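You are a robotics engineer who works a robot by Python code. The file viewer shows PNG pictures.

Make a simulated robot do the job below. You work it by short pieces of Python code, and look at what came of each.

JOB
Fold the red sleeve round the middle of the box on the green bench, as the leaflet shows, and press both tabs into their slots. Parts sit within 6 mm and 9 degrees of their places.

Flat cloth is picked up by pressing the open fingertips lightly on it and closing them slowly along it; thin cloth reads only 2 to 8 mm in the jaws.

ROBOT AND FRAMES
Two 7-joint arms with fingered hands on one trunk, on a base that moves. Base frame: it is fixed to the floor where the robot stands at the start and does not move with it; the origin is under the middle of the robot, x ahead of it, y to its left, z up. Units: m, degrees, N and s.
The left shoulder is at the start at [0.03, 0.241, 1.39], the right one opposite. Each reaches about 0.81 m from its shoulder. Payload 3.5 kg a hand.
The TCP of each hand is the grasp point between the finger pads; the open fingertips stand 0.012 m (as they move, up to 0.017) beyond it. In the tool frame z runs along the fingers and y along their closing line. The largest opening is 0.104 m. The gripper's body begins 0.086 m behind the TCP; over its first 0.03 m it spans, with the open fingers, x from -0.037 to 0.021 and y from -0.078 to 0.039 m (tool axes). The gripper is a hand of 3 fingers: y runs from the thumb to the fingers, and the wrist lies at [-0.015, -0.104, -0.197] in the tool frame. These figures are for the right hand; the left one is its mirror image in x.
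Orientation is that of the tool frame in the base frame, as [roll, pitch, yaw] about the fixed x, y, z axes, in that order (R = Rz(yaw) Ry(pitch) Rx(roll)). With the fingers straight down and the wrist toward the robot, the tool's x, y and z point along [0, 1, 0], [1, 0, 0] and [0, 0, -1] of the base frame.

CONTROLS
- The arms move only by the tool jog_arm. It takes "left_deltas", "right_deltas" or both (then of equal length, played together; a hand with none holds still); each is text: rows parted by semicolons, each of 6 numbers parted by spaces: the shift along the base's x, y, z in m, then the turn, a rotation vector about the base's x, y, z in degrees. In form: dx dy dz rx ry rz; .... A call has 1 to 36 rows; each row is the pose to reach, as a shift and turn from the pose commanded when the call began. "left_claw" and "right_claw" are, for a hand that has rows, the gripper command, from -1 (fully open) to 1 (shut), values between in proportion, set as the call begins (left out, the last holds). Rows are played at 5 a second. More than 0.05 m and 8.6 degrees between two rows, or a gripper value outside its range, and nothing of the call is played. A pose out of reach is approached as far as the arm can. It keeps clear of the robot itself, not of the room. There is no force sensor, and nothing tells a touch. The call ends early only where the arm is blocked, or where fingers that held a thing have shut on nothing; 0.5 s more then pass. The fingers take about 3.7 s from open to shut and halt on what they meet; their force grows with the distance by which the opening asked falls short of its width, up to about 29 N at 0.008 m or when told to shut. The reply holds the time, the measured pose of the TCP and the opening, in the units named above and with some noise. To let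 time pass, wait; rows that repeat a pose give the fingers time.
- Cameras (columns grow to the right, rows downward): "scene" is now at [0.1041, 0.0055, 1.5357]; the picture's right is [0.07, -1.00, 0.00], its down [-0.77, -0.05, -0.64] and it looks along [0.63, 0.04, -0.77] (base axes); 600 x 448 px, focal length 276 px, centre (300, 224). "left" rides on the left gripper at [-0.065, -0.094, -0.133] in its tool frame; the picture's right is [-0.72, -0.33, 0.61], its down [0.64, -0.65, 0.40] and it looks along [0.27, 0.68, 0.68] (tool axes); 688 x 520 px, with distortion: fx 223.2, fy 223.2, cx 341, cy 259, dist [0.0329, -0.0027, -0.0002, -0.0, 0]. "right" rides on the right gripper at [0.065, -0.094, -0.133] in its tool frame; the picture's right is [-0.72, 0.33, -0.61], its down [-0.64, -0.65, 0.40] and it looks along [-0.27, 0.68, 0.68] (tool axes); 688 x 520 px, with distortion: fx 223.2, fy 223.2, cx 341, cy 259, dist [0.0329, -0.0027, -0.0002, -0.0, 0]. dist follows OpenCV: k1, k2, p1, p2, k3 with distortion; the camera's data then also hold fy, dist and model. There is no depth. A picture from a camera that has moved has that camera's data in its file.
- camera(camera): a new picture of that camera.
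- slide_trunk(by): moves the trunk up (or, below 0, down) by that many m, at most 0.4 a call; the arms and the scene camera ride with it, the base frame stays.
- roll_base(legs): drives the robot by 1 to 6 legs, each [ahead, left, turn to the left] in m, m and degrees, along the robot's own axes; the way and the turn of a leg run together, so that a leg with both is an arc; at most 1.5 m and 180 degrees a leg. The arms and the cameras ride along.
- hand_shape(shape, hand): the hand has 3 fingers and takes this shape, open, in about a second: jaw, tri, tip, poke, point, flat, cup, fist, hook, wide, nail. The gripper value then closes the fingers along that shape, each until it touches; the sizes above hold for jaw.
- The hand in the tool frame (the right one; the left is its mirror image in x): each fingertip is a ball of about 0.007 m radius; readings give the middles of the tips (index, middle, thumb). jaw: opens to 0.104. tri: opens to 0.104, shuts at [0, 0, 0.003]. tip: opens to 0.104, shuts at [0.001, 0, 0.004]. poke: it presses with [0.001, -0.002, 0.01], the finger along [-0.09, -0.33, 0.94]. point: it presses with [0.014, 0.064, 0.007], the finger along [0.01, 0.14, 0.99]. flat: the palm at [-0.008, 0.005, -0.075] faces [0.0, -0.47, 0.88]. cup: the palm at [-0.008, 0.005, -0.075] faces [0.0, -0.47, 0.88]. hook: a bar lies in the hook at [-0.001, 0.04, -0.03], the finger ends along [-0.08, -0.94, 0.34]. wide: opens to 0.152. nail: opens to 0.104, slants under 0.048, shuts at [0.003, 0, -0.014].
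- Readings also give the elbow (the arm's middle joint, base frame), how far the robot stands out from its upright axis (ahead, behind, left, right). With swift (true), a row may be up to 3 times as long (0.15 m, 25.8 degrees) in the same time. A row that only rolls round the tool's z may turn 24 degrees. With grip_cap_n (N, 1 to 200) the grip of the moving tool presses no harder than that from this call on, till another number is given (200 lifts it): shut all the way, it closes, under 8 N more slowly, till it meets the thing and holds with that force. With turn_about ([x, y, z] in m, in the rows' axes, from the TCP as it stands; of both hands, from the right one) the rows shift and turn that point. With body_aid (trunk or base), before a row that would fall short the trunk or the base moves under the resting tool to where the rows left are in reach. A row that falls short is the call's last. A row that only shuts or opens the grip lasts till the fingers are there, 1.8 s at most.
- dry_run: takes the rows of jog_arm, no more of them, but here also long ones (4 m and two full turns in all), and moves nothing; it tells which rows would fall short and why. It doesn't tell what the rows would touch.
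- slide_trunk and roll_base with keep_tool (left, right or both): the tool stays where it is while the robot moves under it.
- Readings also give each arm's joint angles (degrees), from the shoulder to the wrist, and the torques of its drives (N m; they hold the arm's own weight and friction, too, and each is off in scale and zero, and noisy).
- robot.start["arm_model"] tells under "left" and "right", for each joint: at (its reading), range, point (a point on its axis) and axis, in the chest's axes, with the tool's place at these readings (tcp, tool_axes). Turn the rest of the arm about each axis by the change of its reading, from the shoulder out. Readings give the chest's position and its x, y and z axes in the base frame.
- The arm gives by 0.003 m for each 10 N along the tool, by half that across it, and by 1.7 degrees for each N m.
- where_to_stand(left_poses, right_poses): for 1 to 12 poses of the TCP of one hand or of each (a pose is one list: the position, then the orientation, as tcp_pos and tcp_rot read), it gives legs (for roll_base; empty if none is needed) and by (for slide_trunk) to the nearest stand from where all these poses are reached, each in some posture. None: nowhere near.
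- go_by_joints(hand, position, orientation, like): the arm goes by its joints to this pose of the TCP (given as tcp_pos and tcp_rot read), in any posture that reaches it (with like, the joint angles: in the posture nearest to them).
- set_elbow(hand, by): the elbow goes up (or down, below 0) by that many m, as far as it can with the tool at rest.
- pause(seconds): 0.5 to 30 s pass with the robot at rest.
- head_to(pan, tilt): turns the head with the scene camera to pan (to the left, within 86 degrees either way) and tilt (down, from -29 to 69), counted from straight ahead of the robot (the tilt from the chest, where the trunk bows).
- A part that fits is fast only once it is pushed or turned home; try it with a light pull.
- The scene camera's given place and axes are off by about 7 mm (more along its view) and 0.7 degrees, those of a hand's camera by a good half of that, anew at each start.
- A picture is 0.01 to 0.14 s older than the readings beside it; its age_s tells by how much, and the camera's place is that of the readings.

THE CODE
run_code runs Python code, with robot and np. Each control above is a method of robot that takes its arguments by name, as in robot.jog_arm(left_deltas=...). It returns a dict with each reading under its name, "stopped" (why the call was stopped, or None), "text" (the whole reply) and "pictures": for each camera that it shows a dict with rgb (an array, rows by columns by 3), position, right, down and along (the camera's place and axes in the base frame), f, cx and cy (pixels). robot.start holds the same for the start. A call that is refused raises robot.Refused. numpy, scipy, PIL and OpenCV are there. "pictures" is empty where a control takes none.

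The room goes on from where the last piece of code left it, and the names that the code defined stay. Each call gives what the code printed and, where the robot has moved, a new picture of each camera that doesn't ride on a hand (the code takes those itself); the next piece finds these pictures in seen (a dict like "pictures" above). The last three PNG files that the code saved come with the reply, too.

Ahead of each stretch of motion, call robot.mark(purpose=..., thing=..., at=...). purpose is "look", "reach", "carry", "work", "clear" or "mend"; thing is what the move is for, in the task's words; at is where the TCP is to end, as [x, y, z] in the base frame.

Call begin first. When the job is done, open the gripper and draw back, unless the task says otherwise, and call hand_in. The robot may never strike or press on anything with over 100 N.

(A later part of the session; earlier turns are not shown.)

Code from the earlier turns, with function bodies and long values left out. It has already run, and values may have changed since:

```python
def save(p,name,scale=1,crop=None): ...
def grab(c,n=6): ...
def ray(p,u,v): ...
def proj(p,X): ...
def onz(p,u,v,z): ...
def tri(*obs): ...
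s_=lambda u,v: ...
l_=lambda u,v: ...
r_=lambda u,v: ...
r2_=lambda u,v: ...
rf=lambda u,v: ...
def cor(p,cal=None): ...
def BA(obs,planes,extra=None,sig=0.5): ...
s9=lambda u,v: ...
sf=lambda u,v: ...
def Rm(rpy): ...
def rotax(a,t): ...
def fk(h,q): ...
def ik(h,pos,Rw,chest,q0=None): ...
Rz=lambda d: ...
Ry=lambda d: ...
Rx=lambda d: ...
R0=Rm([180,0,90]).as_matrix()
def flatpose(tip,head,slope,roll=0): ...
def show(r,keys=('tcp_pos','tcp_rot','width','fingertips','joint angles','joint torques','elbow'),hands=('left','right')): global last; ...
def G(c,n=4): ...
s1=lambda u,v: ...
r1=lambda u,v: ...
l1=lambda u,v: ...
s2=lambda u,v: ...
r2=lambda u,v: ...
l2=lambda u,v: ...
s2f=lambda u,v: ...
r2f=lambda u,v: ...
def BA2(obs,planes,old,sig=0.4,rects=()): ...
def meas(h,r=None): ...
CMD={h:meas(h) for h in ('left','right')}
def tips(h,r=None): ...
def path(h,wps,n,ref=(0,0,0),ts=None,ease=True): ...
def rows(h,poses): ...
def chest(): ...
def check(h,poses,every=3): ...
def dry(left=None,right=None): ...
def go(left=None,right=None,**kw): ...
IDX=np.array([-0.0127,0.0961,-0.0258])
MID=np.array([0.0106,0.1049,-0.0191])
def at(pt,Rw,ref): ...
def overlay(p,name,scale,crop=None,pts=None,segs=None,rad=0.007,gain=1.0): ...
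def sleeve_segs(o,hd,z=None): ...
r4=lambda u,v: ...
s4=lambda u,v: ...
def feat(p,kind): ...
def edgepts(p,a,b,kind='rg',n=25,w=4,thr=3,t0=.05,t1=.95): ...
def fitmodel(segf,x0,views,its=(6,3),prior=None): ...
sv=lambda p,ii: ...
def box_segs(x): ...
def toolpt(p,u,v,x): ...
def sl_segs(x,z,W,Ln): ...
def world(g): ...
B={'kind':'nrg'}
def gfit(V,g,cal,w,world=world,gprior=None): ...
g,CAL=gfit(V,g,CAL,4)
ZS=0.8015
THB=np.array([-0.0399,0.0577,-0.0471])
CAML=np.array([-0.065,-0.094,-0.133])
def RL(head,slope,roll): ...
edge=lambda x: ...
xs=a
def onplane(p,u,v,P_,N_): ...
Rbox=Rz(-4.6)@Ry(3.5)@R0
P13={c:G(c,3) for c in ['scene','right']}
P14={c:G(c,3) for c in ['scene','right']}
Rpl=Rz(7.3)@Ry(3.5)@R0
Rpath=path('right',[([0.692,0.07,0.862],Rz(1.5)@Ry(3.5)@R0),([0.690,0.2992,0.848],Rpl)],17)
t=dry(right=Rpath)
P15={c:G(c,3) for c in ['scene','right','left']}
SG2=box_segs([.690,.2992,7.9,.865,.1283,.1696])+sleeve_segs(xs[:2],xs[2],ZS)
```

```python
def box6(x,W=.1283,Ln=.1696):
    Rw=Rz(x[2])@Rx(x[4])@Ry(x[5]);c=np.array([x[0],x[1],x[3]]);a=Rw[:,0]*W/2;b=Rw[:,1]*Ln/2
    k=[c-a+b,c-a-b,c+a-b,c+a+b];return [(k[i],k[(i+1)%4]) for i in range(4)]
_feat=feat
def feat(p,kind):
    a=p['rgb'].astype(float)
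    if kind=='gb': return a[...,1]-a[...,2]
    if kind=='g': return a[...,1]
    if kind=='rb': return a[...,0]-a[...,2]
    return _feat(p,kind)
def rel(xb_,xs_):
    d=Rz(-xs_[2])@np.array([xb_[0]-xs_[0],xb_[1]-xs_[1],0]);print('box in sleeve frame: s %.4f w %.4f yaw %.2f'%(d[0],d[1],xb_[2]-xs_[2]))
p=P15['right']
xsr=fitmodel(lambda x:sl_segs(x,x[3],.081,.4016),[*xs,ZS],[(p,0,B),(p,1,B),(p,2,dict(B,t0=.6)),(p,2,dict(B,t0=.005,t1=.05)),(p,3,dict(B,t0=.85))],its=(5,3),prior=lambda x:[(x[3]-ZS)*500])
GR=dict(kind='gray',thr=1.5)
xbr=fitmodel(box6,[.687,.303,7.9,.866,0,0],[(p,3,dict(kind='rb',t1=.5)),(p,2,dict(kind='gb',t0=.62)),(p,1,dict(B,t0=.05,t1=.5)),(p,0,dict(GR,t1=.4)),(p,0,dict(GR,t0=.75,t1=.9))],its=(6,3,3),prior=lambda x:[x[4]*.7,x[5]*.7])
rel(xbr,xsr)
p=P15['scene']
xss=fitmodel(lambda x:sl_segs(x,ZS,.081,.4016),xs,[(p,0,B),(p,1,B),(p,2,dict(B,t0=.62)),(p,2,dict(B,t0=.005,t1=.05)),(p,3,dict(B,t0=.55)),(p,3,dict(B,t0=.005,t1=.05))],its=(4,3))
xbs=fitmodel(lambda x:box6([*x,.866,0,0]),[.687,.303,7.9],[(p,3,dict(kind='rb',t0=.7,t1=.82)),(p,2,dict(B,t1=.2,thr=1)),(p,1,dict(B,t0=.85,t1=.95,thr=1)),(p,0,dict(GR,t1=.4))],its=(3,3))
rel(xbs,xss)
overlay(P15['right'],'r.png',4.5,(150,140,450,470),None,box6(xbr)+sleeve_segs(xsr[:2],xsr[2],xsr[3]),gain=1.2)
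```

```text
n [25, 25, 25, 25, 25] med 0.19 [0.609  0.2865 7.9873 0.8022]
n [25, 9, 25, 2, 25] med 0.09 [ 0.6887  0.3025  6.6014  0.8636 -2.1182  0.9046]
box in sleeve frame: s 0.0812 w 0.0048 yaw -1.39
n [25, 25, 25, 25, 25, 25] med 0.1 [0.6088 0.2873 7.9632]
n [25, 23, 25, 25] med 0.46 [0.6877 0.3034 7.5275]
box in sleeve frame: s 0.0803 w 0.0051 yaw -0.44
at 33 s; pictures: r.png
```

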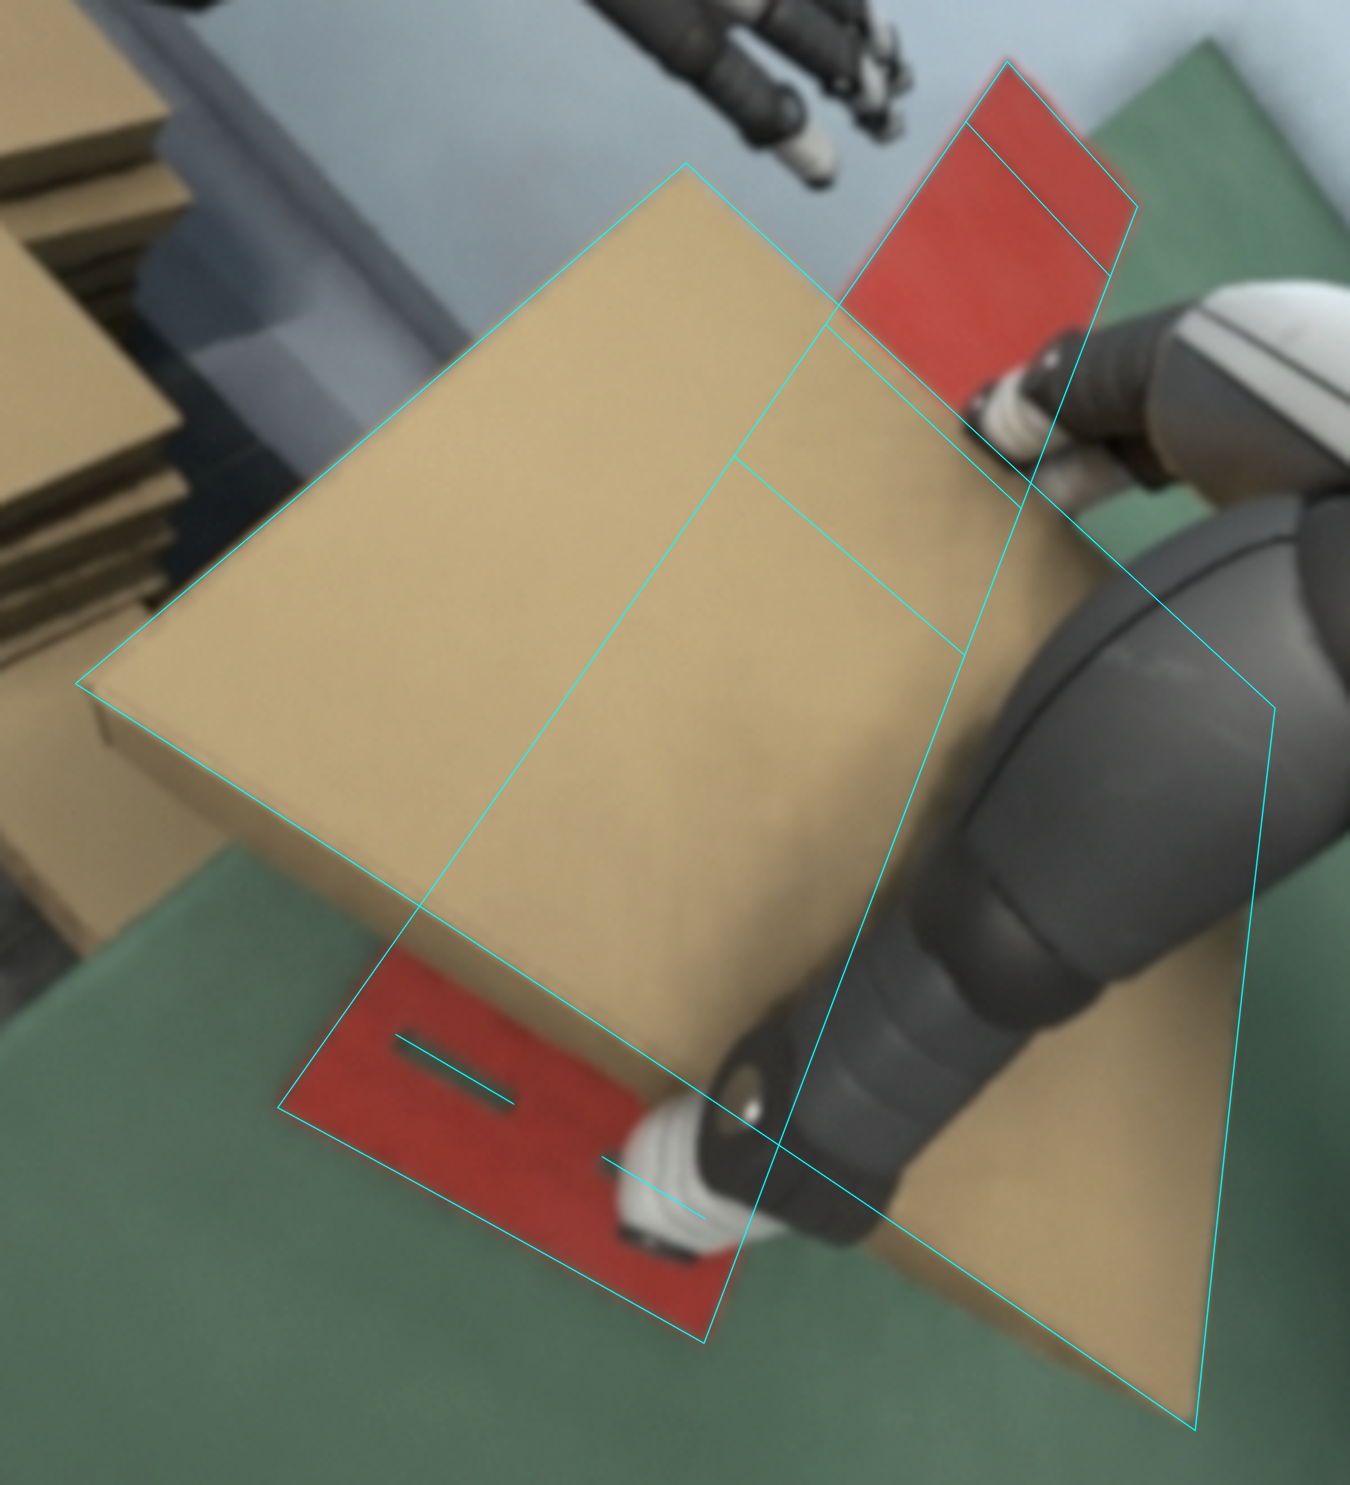

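```python
HD=7.96;A=Rz(HD)[:,0];Wv=Rz(HD)[:,1];Z=np.array([0,0,1.])
Rpl=Rz(8.3)@Rx(1.5)@Ry(3.0)@R0
tg=CMD['right'][0]+0.0012*A-0.0045*Wv
Rpath=path('right',[(tg-0.004*Z,Rpl),(tg-0.011*Z,Rpl)],6,ts=[0,1,2])
Lpath=path('left',[at([0.930,0.3585,0.781],RL(-32,12,10),IDX)],6,IDX)
robot.mark(purpose='carry',thing='box',at=Rpath[-1][0].tolist())
r=go(Lpath,Rpath)
P16={c:G(c,3) for c in ['scene','right','left']}
def fit_right(p,xb0,xs0):
    xsr=fitmodel(lambda x:sl_segs(x,x[3],.081,.4016),[*xs0[:3],ZS],[(p,0,B),(p,1,B),(p,2,dict(B,t0=.6)),(p,2,dict(B,t0=.005,t1=.05)),(p,3,dict(B,t0=.85))],its=(5,3),prior=lambda x:[(x[3]-ZS)*500])
    xbr=fitmodel(box6,xb0,[(p,3,dict(kind='rb',t1=.5)),(p,2,dict(kind='rb',t0=.75)),(p,2,dict(kind='g',t0=.58,t1=.7)),(p,1,dict(B,t0=.05,t1=.5)),(p,0,dict(GR,t1=.4))],its=(6,3,3),prior=lambda x:[x[4]*.7,x[5]*.7])
    rel(xbr,xsr);return xbr,xsr
xbr,xsr=fit_right(P16['right'],[.690,.299,7.9,.855,0,0],xs)
overlay(P16['right'],'r.png',4.2,(150,120,450,470),None,box6(xbr)+sleeve_segs(xsr[:2],xsr[2],xsr[3]),gain=1.2)
TP=np.r_[tips('left'),tips('right')]
overlay(P16['scene'],'s.png',7,(150,170,310,350),TP,box6(xbr)+sleeve_segs(xsr[:2],xsr[2],xsr[3])+[world(g)[16]],gain=1.3)
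overlay(P16['left'],'l.png',4,(200,0,520,280),TP,None,gain=1.3)
```

```text
t 35.0 stopped None
  left tcp_pos [0.871, 0.4226, 0.734]
  left tcp_rot [164.3, -9.7, 55.8]
  left width 0.096
  left fingertips [[-0.0109, 0.0961, -0.0247], [0.0109, 0.106, -0.0197], [-0.0397, 0.0562, -0.0462]]
  left joint angles [32.3, 31.2, -34.5, 67.8, 61.0, -26.6, -38.0]
  left joint torques [10.22, 4.0, 3.8, 4.05, 0.41, 0.71, 0.06]
  left elbow [0.4747, 0.5517, 0.9763]
  right tcp_pos [0.6926, 0.2958, 0.8402]
  right tcp_rot [-177.5, -1.8, 98.3]
  right width 0.1194
  right fingertips [[0.0055, 0.0655, -0.0031], [-0.0111, 0.0632, 0.0032], [0.0009, -0.0713, -0.0039]]
  right joint angles [55.5, -5.7, -80.6, 88.1, 14.4, -89.5, 75.6]
  right joint torques [7.44, -3.11, 3.35, 1.45, 0.01, -0.04, -0.14]
  right elbow [0.5601, -0.0138, 1.0147]
 base [0.2744, 0.1679, -0.3] chest [0.3175, 0.1695, 1.2107] [0.9923, -0.0068, -0.1235]
  left err mm [-0.1 -1.3  1.1] deg [ 0.    0.14 -0.08] tips [[0.9312, 0.3585, 0.7812], [0.9525, 0.3705, 0.7828], [0.8778, 0.3585, 0.7861]]
  right err mm [0.8 0.9 3.2] deg [ 0.37 -0.45 -0.01] tips [[0.7567, 0.3107, 0.8406], [0.7565, 0.2941, 0.8339], [0.6222, 0.2862, 0.8472]]
n [25, 0, 25, 25, 25] med 0.11 [0.61   0.2889 6.9729 0.8097]
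n [25, 25, 23, 25, 23] med 0.29 [ 0.6899  0.2955  7.4121  0.8553  0.2952 -1.3961]
box in sleeve frame: s 0.0801 w -0.0031 yaw 0.44
at 35 s; pictures: scene, r.png, s.png, l.png
```

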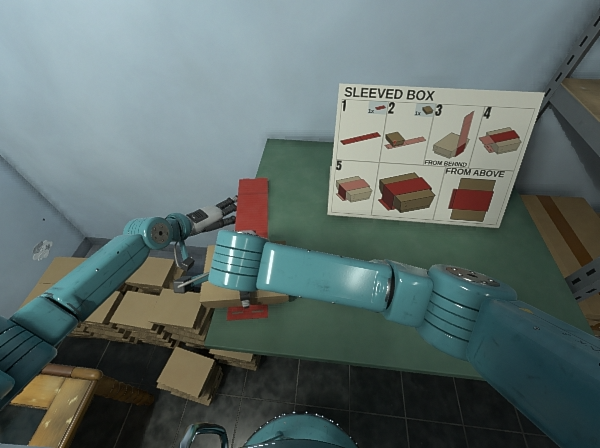

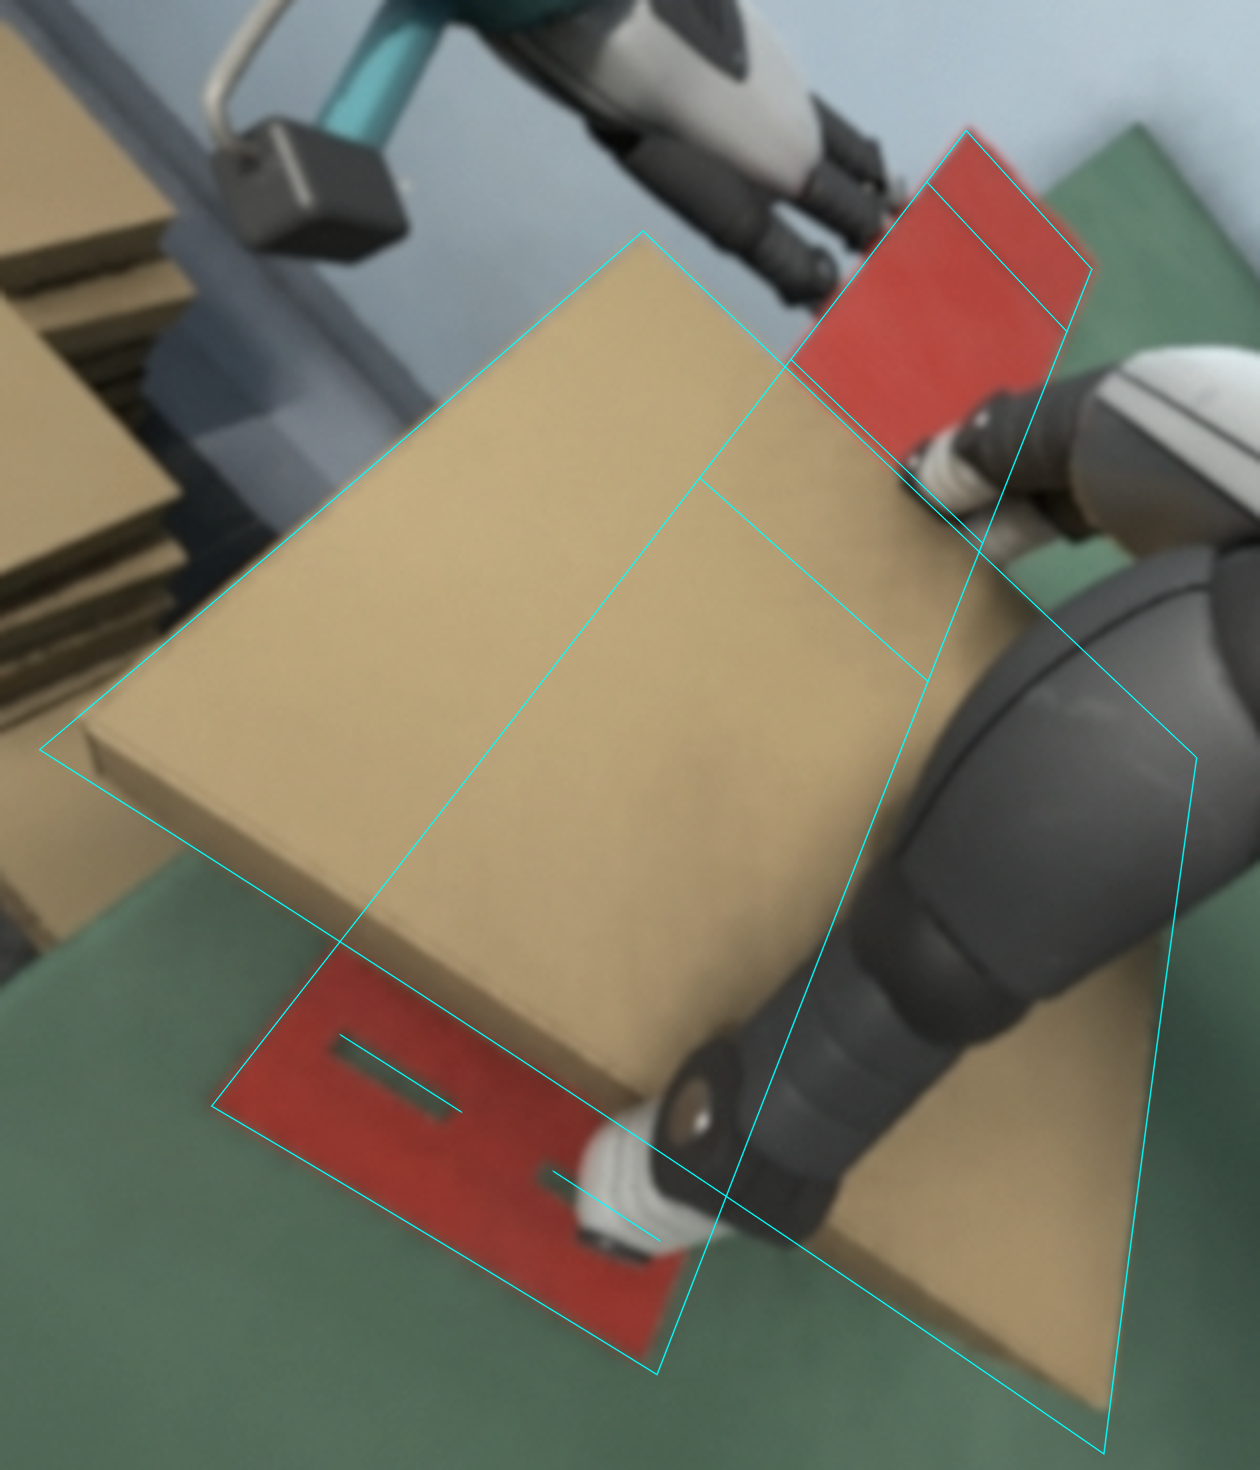

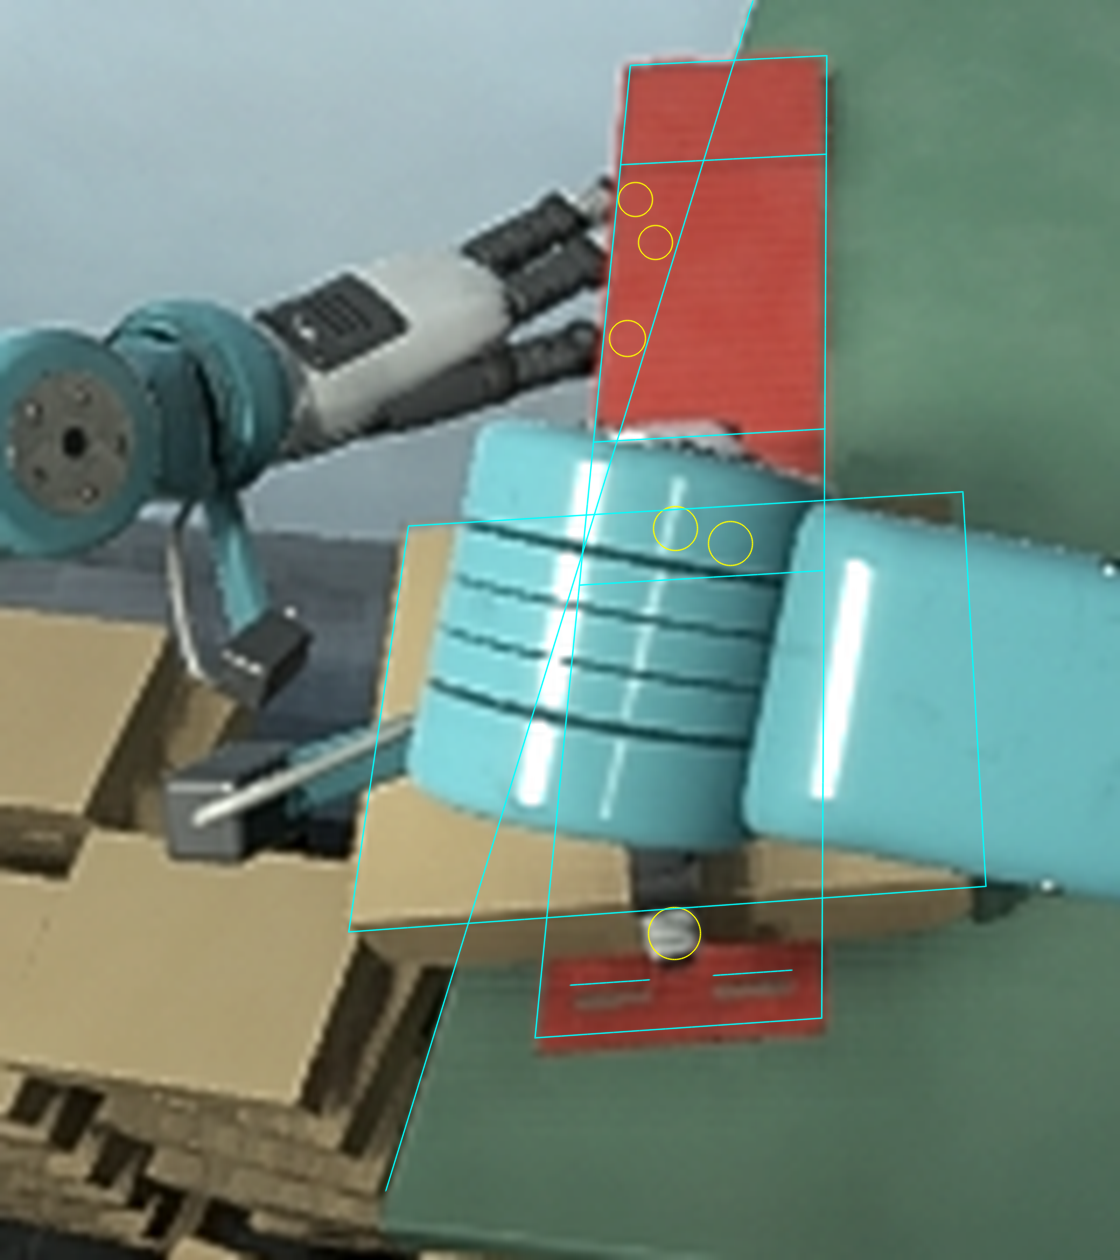

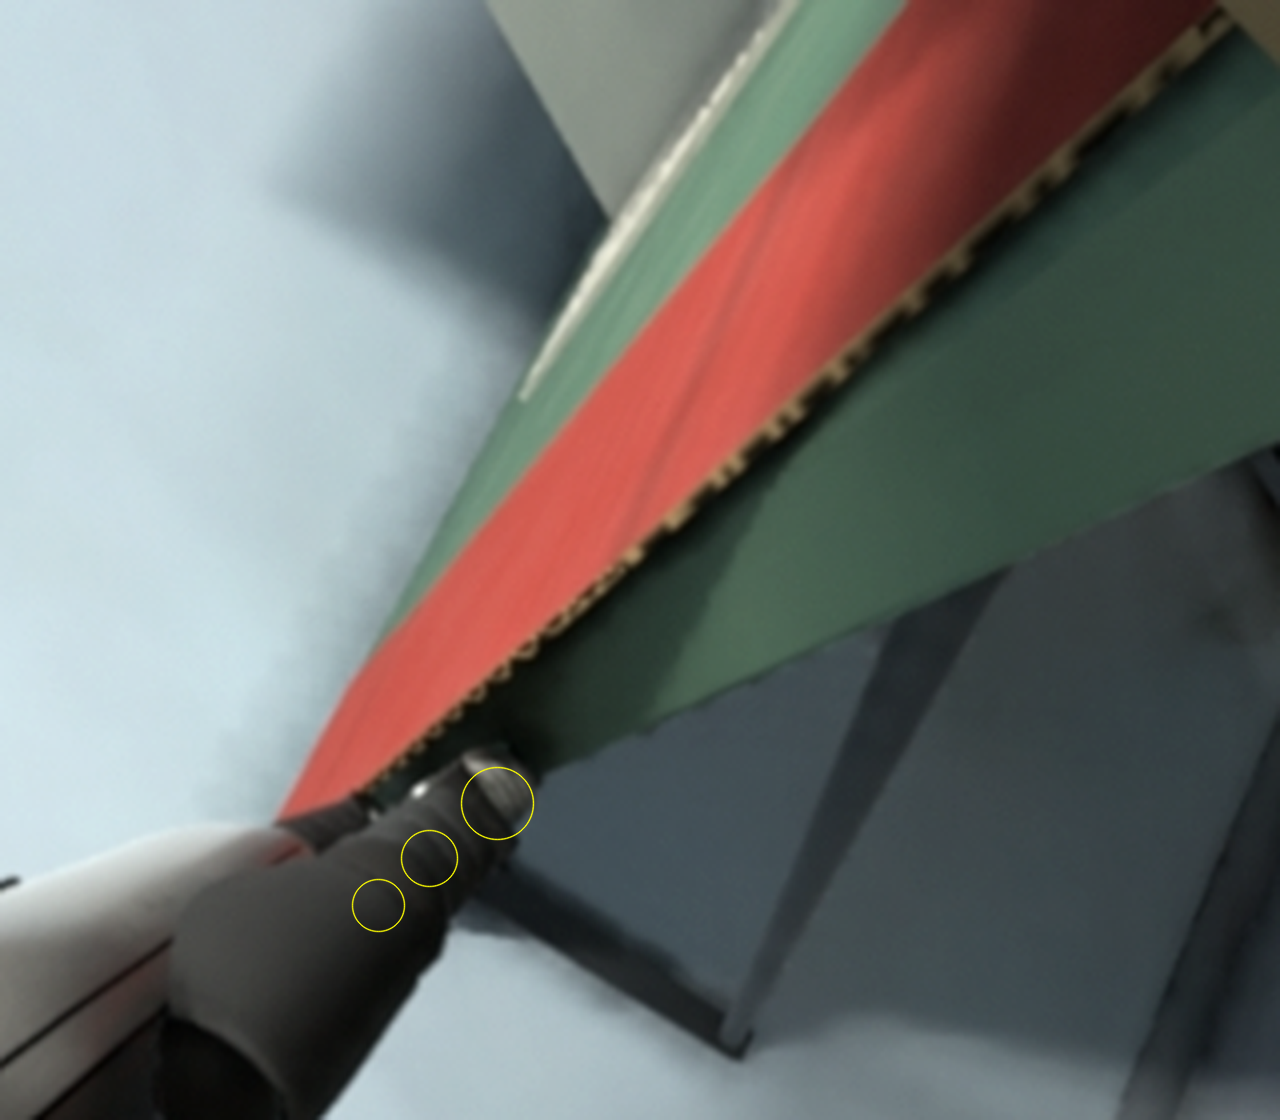

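```python
LEN=[.150,.0585,.1355,.0576]
def fold_pts(x,ang):
    a=Rz(x[2])[:,0];P=[np.array([x[0],x[1],x[3]])];th=0
    for l,d in zip(LEN,[0,*ang]):
        th+=np.radians(d);P.append(P[-1]+l*(np.cos(th)*a+np.sin(th)*Z))
    return P
def fold_segs(x,ang,W=.081):
    b=Rz(x[2])[:,1]*W/2;P=fold_pts(x,ang);a=Rz(x[2])[:,0];bb=Rz(x[2])[:,1]
    # 0-4 cross lines, 5-8 left edges, 9-12 right edges, 13-14 slots
    return [(p+b,p-b) for p in P]+[(P[i]+b,P[i+1]+b) for i in range(4)]+[(P[i]-b,P[i+1]-b) for i in range(4)]+[(P[0]+.015*a+w*.009*bb,P[0]+.015*a+w*.0315*bb) for w in (1,-1)]
p=P16['right']
xsr=fitmodel(lambda x:fold_segs(x[:4],[x[4],0,0]),[.609,.287,7.4,ZS,1.5],[(p,0,B),(p,4,B),(p,7,dict(B,t0=.3)),(p,8,B),(p,5,dict(B,t0=.01,t1=.14)),(p,9,dict(B,t0=.01,t1=.08)),(p,12,B)],its=(5,3),prior=lambda x:[(x[3]-ZS)*500])
xbr=fitmodel(box6,[.692,.296,7.6,.8545,0,0],[(p,3,dict(kind='rb',t1=.5)),(p,2,dict(kind='rb',t0=.75)),(p,2,dict(kind='g',t0=.58,t1=.7)),(p,1,dict(B,t0=.05,t1=.5)),(p,0,dict(GR,t1=.4))],its=(3,2.5),prior=lambda x:[x[4]*2,x[5]*2])
rel(xbr,xsr)
p=P16['scene']
xss=fitmodel(lambda x:fold_segs([*x[:3],ZS],[x[3],0,0]),[.609,.287,7.4,1.5],[(p,0,B),(p,4,B),(p,7,dict(B,t0=.9)),(p,8,B),(p,5,dict(B,t0=.01,t1=.14)),(p,9,dict(B,t0=.01,t1=.14)),(p,12,B),(p,11,B)],its=(4,3))
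xbs=fitmodel(lambda x:box6([*x,.8545,0,0]),[.692,.296,7.6],[(p,3,dict(kind='rb',t0=.05,t1=.4)),(p,2,dict(B,t0=.02,t1=.2,thr=1)),(p,0,dict(GR,t1=.4)),(p,0,dict(GR,t0=.65,t1=.85))],its=(3,2))
rel(xbs,xss)
overlay(P16['right'],'r.png',4.2,(150,120,450,470),None,box6(xbr)+fold_segs(xsr[:4],[xsr[4],0,0]),gain=1.2)
overlay(P16['scene'],'s.png',7,(150,170,310,350),None,box6([*xbs,.8545,0,0])+fold_segs([*xss[:3],ZS],[xss[3],0,0]),gain=1.3)
```

```text
n [25, 25, 25, 25, 25, 25, 25] med 0.13 [0.6105 0.2881 7.014  0.802  2.1212]
n [25, 24, 25, 25, 25] med 0.09 [ 0.6937  0.2965  7.4246  0.8541 -0.1918 -0.0437]
box in sleeve frame: s 0.0835 w -0.0019 yaw 0.41
n [25, 25, 25, 25, 25, 25, 25, 25] med 0.19 [0.6084 0.2891 7.1164 1.9803]
n [25, 21, 25, 25] med 0.12 [0.6917 0.298  7.2662]
box in sleeve frame: s 0.0837 w -0.0014 yaw 0.15
at 35 s; pictures: r.png, s.png
```

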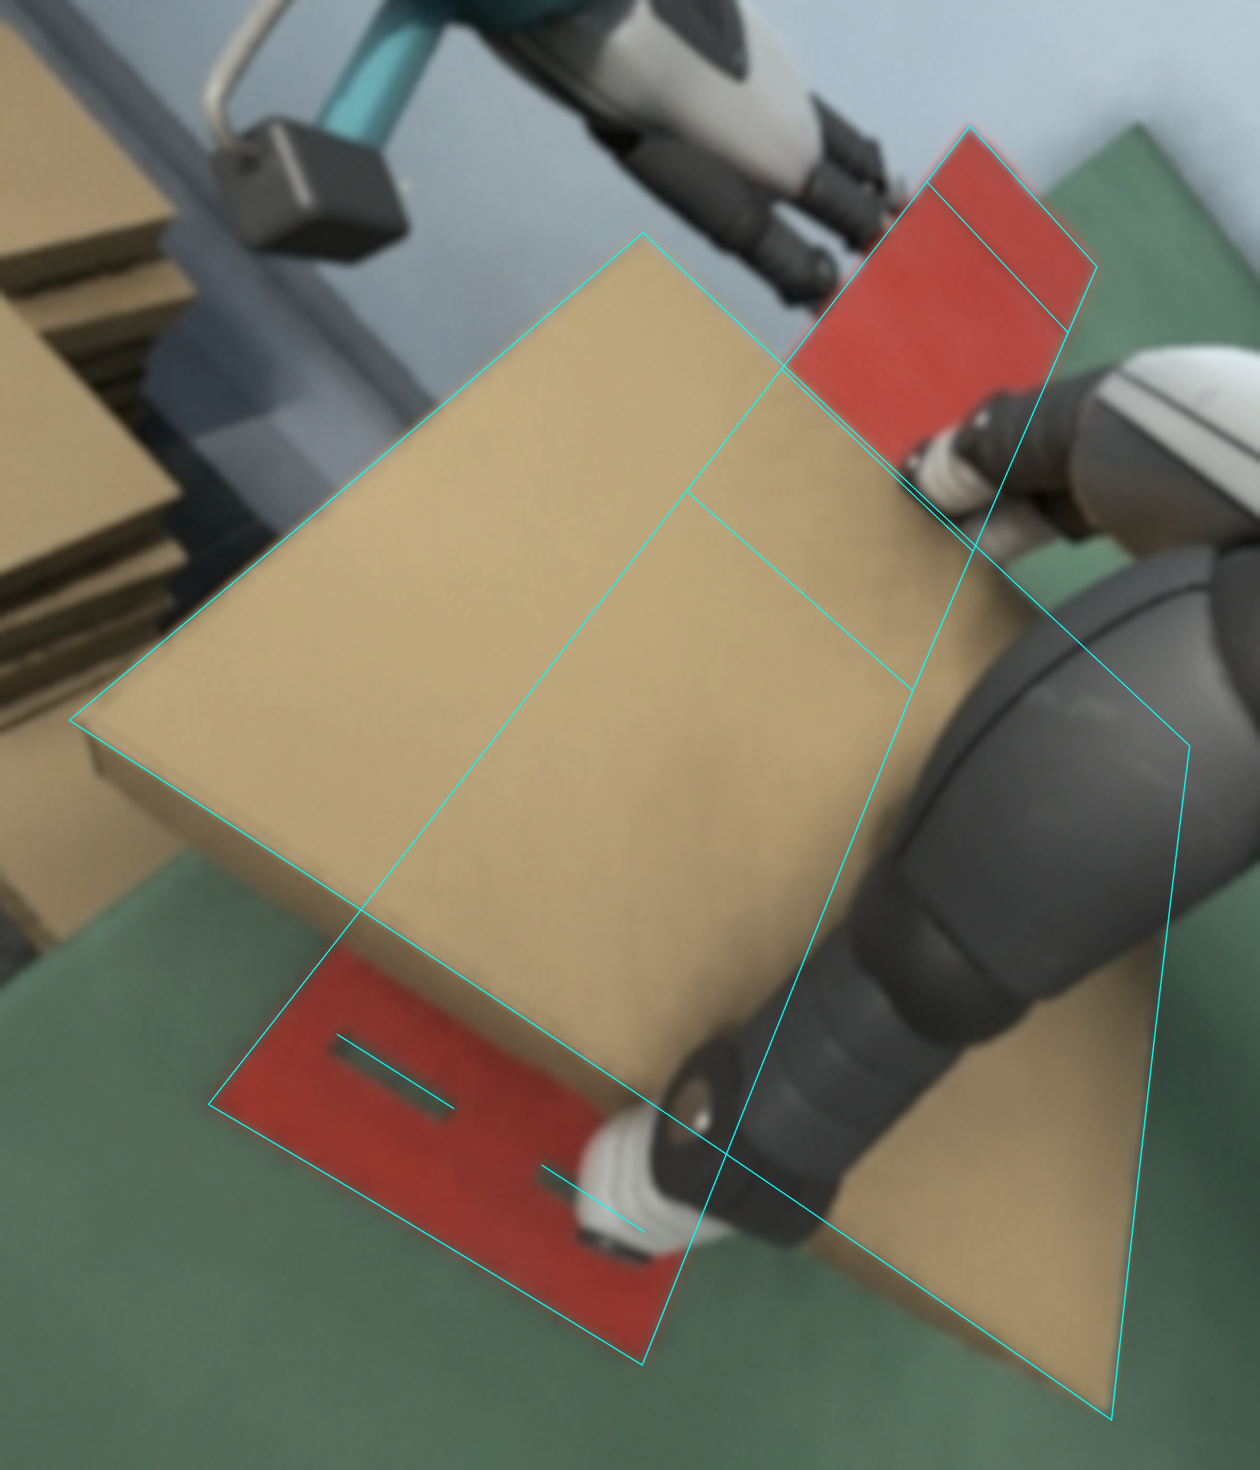

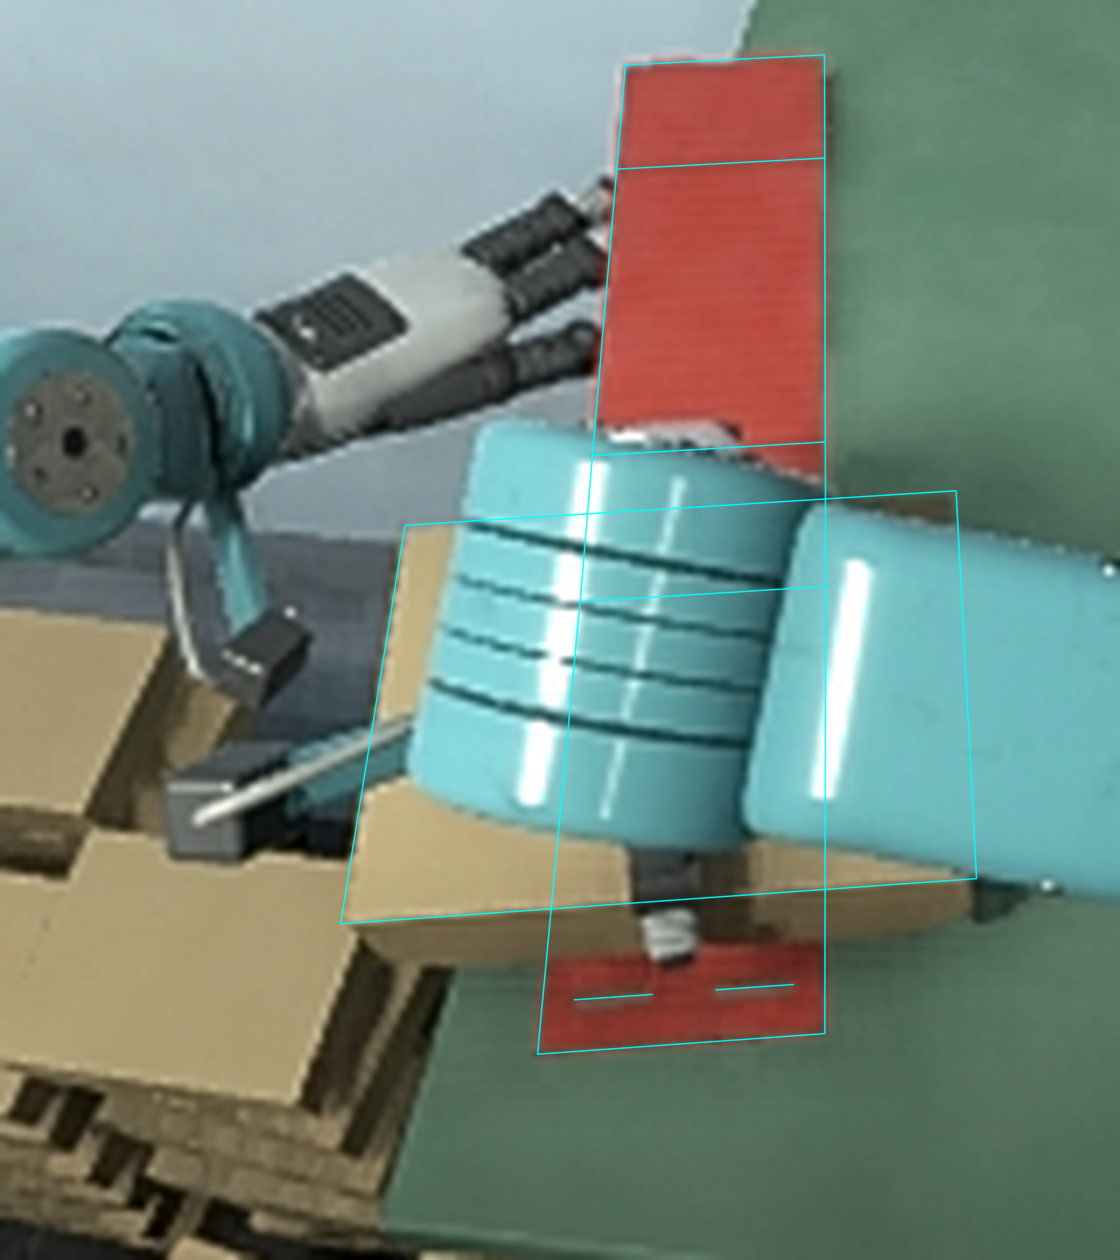

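```python
HD=7.05;A=Rz(HD)[:,0];Wv=Rz(HD)[:,1];O=np.array([0.609,0.2887,0])
S3=lambda s,w,z:O+s*A+w*Wv+z*Z
def toS(P_): P_=np.array(P_)-O;return np.stack([P_@A,P_@Wv,P_@Z],-1).round(4)
t0_=toS(CMD['left'][0]+CMD['left'][1]@THB);print(t0_)
wps=[at(S3(t0_[0],t0_[1],0.817),RL(-33,12,10),THB),at(S3(0.272,0.021,0.838),RL(-42,12,14),THB),at(S3(0.267,0.013,0.860),RL(-48,12,18),THB)]
Lpath=path('left',wps,10,THB,ts=[0,4,7,10])
for p,Rw in Lpath:print(toS(p+Rw@THB),toS(p+Rw@IDX),toS(p+Rw@MID),toS(p+Rw@CAML))
check('left',Lpath);dry(Lpath)
```

```text
[0.2762 0.0365 0.7863]
[0.2762 0.0365 0.7914] [0.3271 0.0298 0.7861] [0.3505 0.0409 0.7861] [0.1278 0.1242 0.8278]
[0.2762 0.0365 0.7983] [0.3271 0.0297 0.793 ] [0.3505 0.0407 0.793 ] [0.128  0.1245 0.8347]
[0.2762 0.0365 0.8064] [0.3271 0.0295 0.8012] [0.3505 0.0403 0.8011] [0.1284 0.1252 0.8429]
[0.2762 0.0365 0.8152] [0.327  0.0291 0.81  ] [0.3505 0.0397 0.81  ] [0.1291 0.1263 0.8517]
[0.2754 0.0333 0.8241] [0.326  0.0238 0.8192] [0.3499 0.0336 0.8195] [0.1317 0.1285 0.8601]
[0.2733 0.025  0.8327] [0.3229 0.0113 0.8287] [0.3475 0.0189 0.8298] [0.1376 0.1316 0.8678]
[0.2714 0.0195 0.841 ] [0.3201 0.0027 0.8378] [0.3451 0.0086 0.8396] [0.1422 0.1341 0.8755]
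[0.2697 0.0163 0.8487] [ 0.3176 -0.0028  0.8462] [0.3429 0.002  0.8485] [0.1451 0.1361 0.8826]
[0.2681 0.0141 0.8552] [ 0.3155 -0.0064  0.8532] [ 0.3408 -0.0026  0.856 ] [0.1471 0.1376 0.8886]
[0.267 0.013 0.86 ] [ 0.3139 -0.0085  0.8584] [ 0.3393 -0.0052  0.8615] [0.1482 0.1388 0.8929]
left max step 0.0139 5.4
   0 [ 32.  32. -34.  69.  61. -27. -37.] 0.0 elbow [0.473 0.554 0.978] wrist [0.736 0.5   0.9  ]
   3 [ 32.  34. -33.  74.  59. -30. -34.] 0.0 elbow [0.472 0.563 0.983] wrist [0.739 0.502 0.923]
   6 [ 38.  35. -36.  73.  70. -35. -50.] 0.0 elbow [0.491 0.566 0.998] wrist [0.76  0.503 0.953]
   9 [ 40.  35. -36.  74.  73. -38. -56.] 0.0 elbow [0.498 0.57  1.006] wrist [0.768 0.502 0.974]
every row is in reach
left fingertips at the last pose, as now bent (base frame): [[0.924, 0.318, 0.858], [0.948, 0.323, 0.863], [0.873, 0.334, 0.859]]
at 35 s; pictures: scene
```

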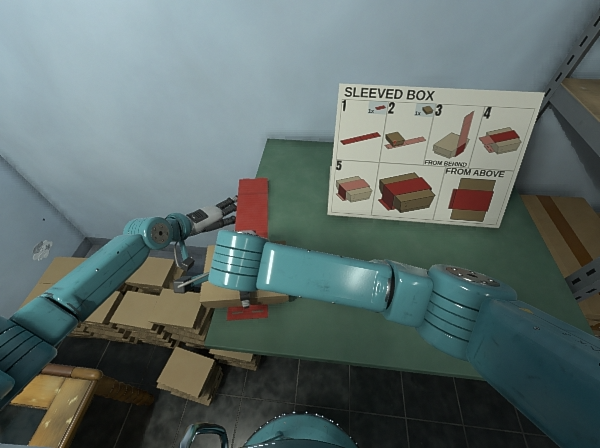

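```python
robot.mark(purpose='work',thing='red sleeve',at=Lpath[-1][0].tolist())
r=go(Lpath);print(r['right_joint torques'],r['right_tcp_pos'])
P17={c:G(c,3) for c in ['scene','right','left']}
TP=np.r_[tips('left'),tips('right')]
XS=[O[0],O[1],HD,ZS]
SG=fold_segs(XS,[35,0,0])
overlay(P17['right'],'r.png',3,(100,20,500,470),TP,SG,gain=1.2)
overlay(P17['scene'],'s.png',6,(130,110,330,350),TP,SG,gain=1.3)
overlay(P17['left'],'l.png',2,None,TP,SG,gain=1.3)
```

```text
t 37.5 stopped None
  left tcp_pos [0.8921, 0.4032, 0.8152]
  left tcp_rot [164.7, -17.3, 38.1]
  left width 0.096
  left fingertips [[-0.0109, 0.0961, -0.0247], [0.0109, 0.106, -0.0197], [-0.0401, 0.056, -0.046]]
  left joint angles [40.9, 35.5, -37.4, 73.6, 73.6, -38.0, -55.8]
  left joint torques [11.09, 3.79, 4.32, 3.9, 0.38, 0.78, 0.16]
  left elbow [0.5024, 0.5697, 1.0068]
 base [0.2744, 0.1679, -0.3] chest [0.3177, 0.1694, 1.2107] [0.9923, -0.0068, -0.1236]
  left err mm [2.  0.1 1. ] deg [-0.1   0.29 -0.  ] tips [[0.9256, 0.3199, 0.8589], [0.9492, 0.3246, 0.8633], [0.874, 0.3358, 0.8597]]
[6.29, -4.19, 2.82, 1.8, 0.28, 0.29, -0.23] [0.6924, 0.2961, 0.8392]
at 37 s; pictures: scene, r.png, s.png, l.png
```

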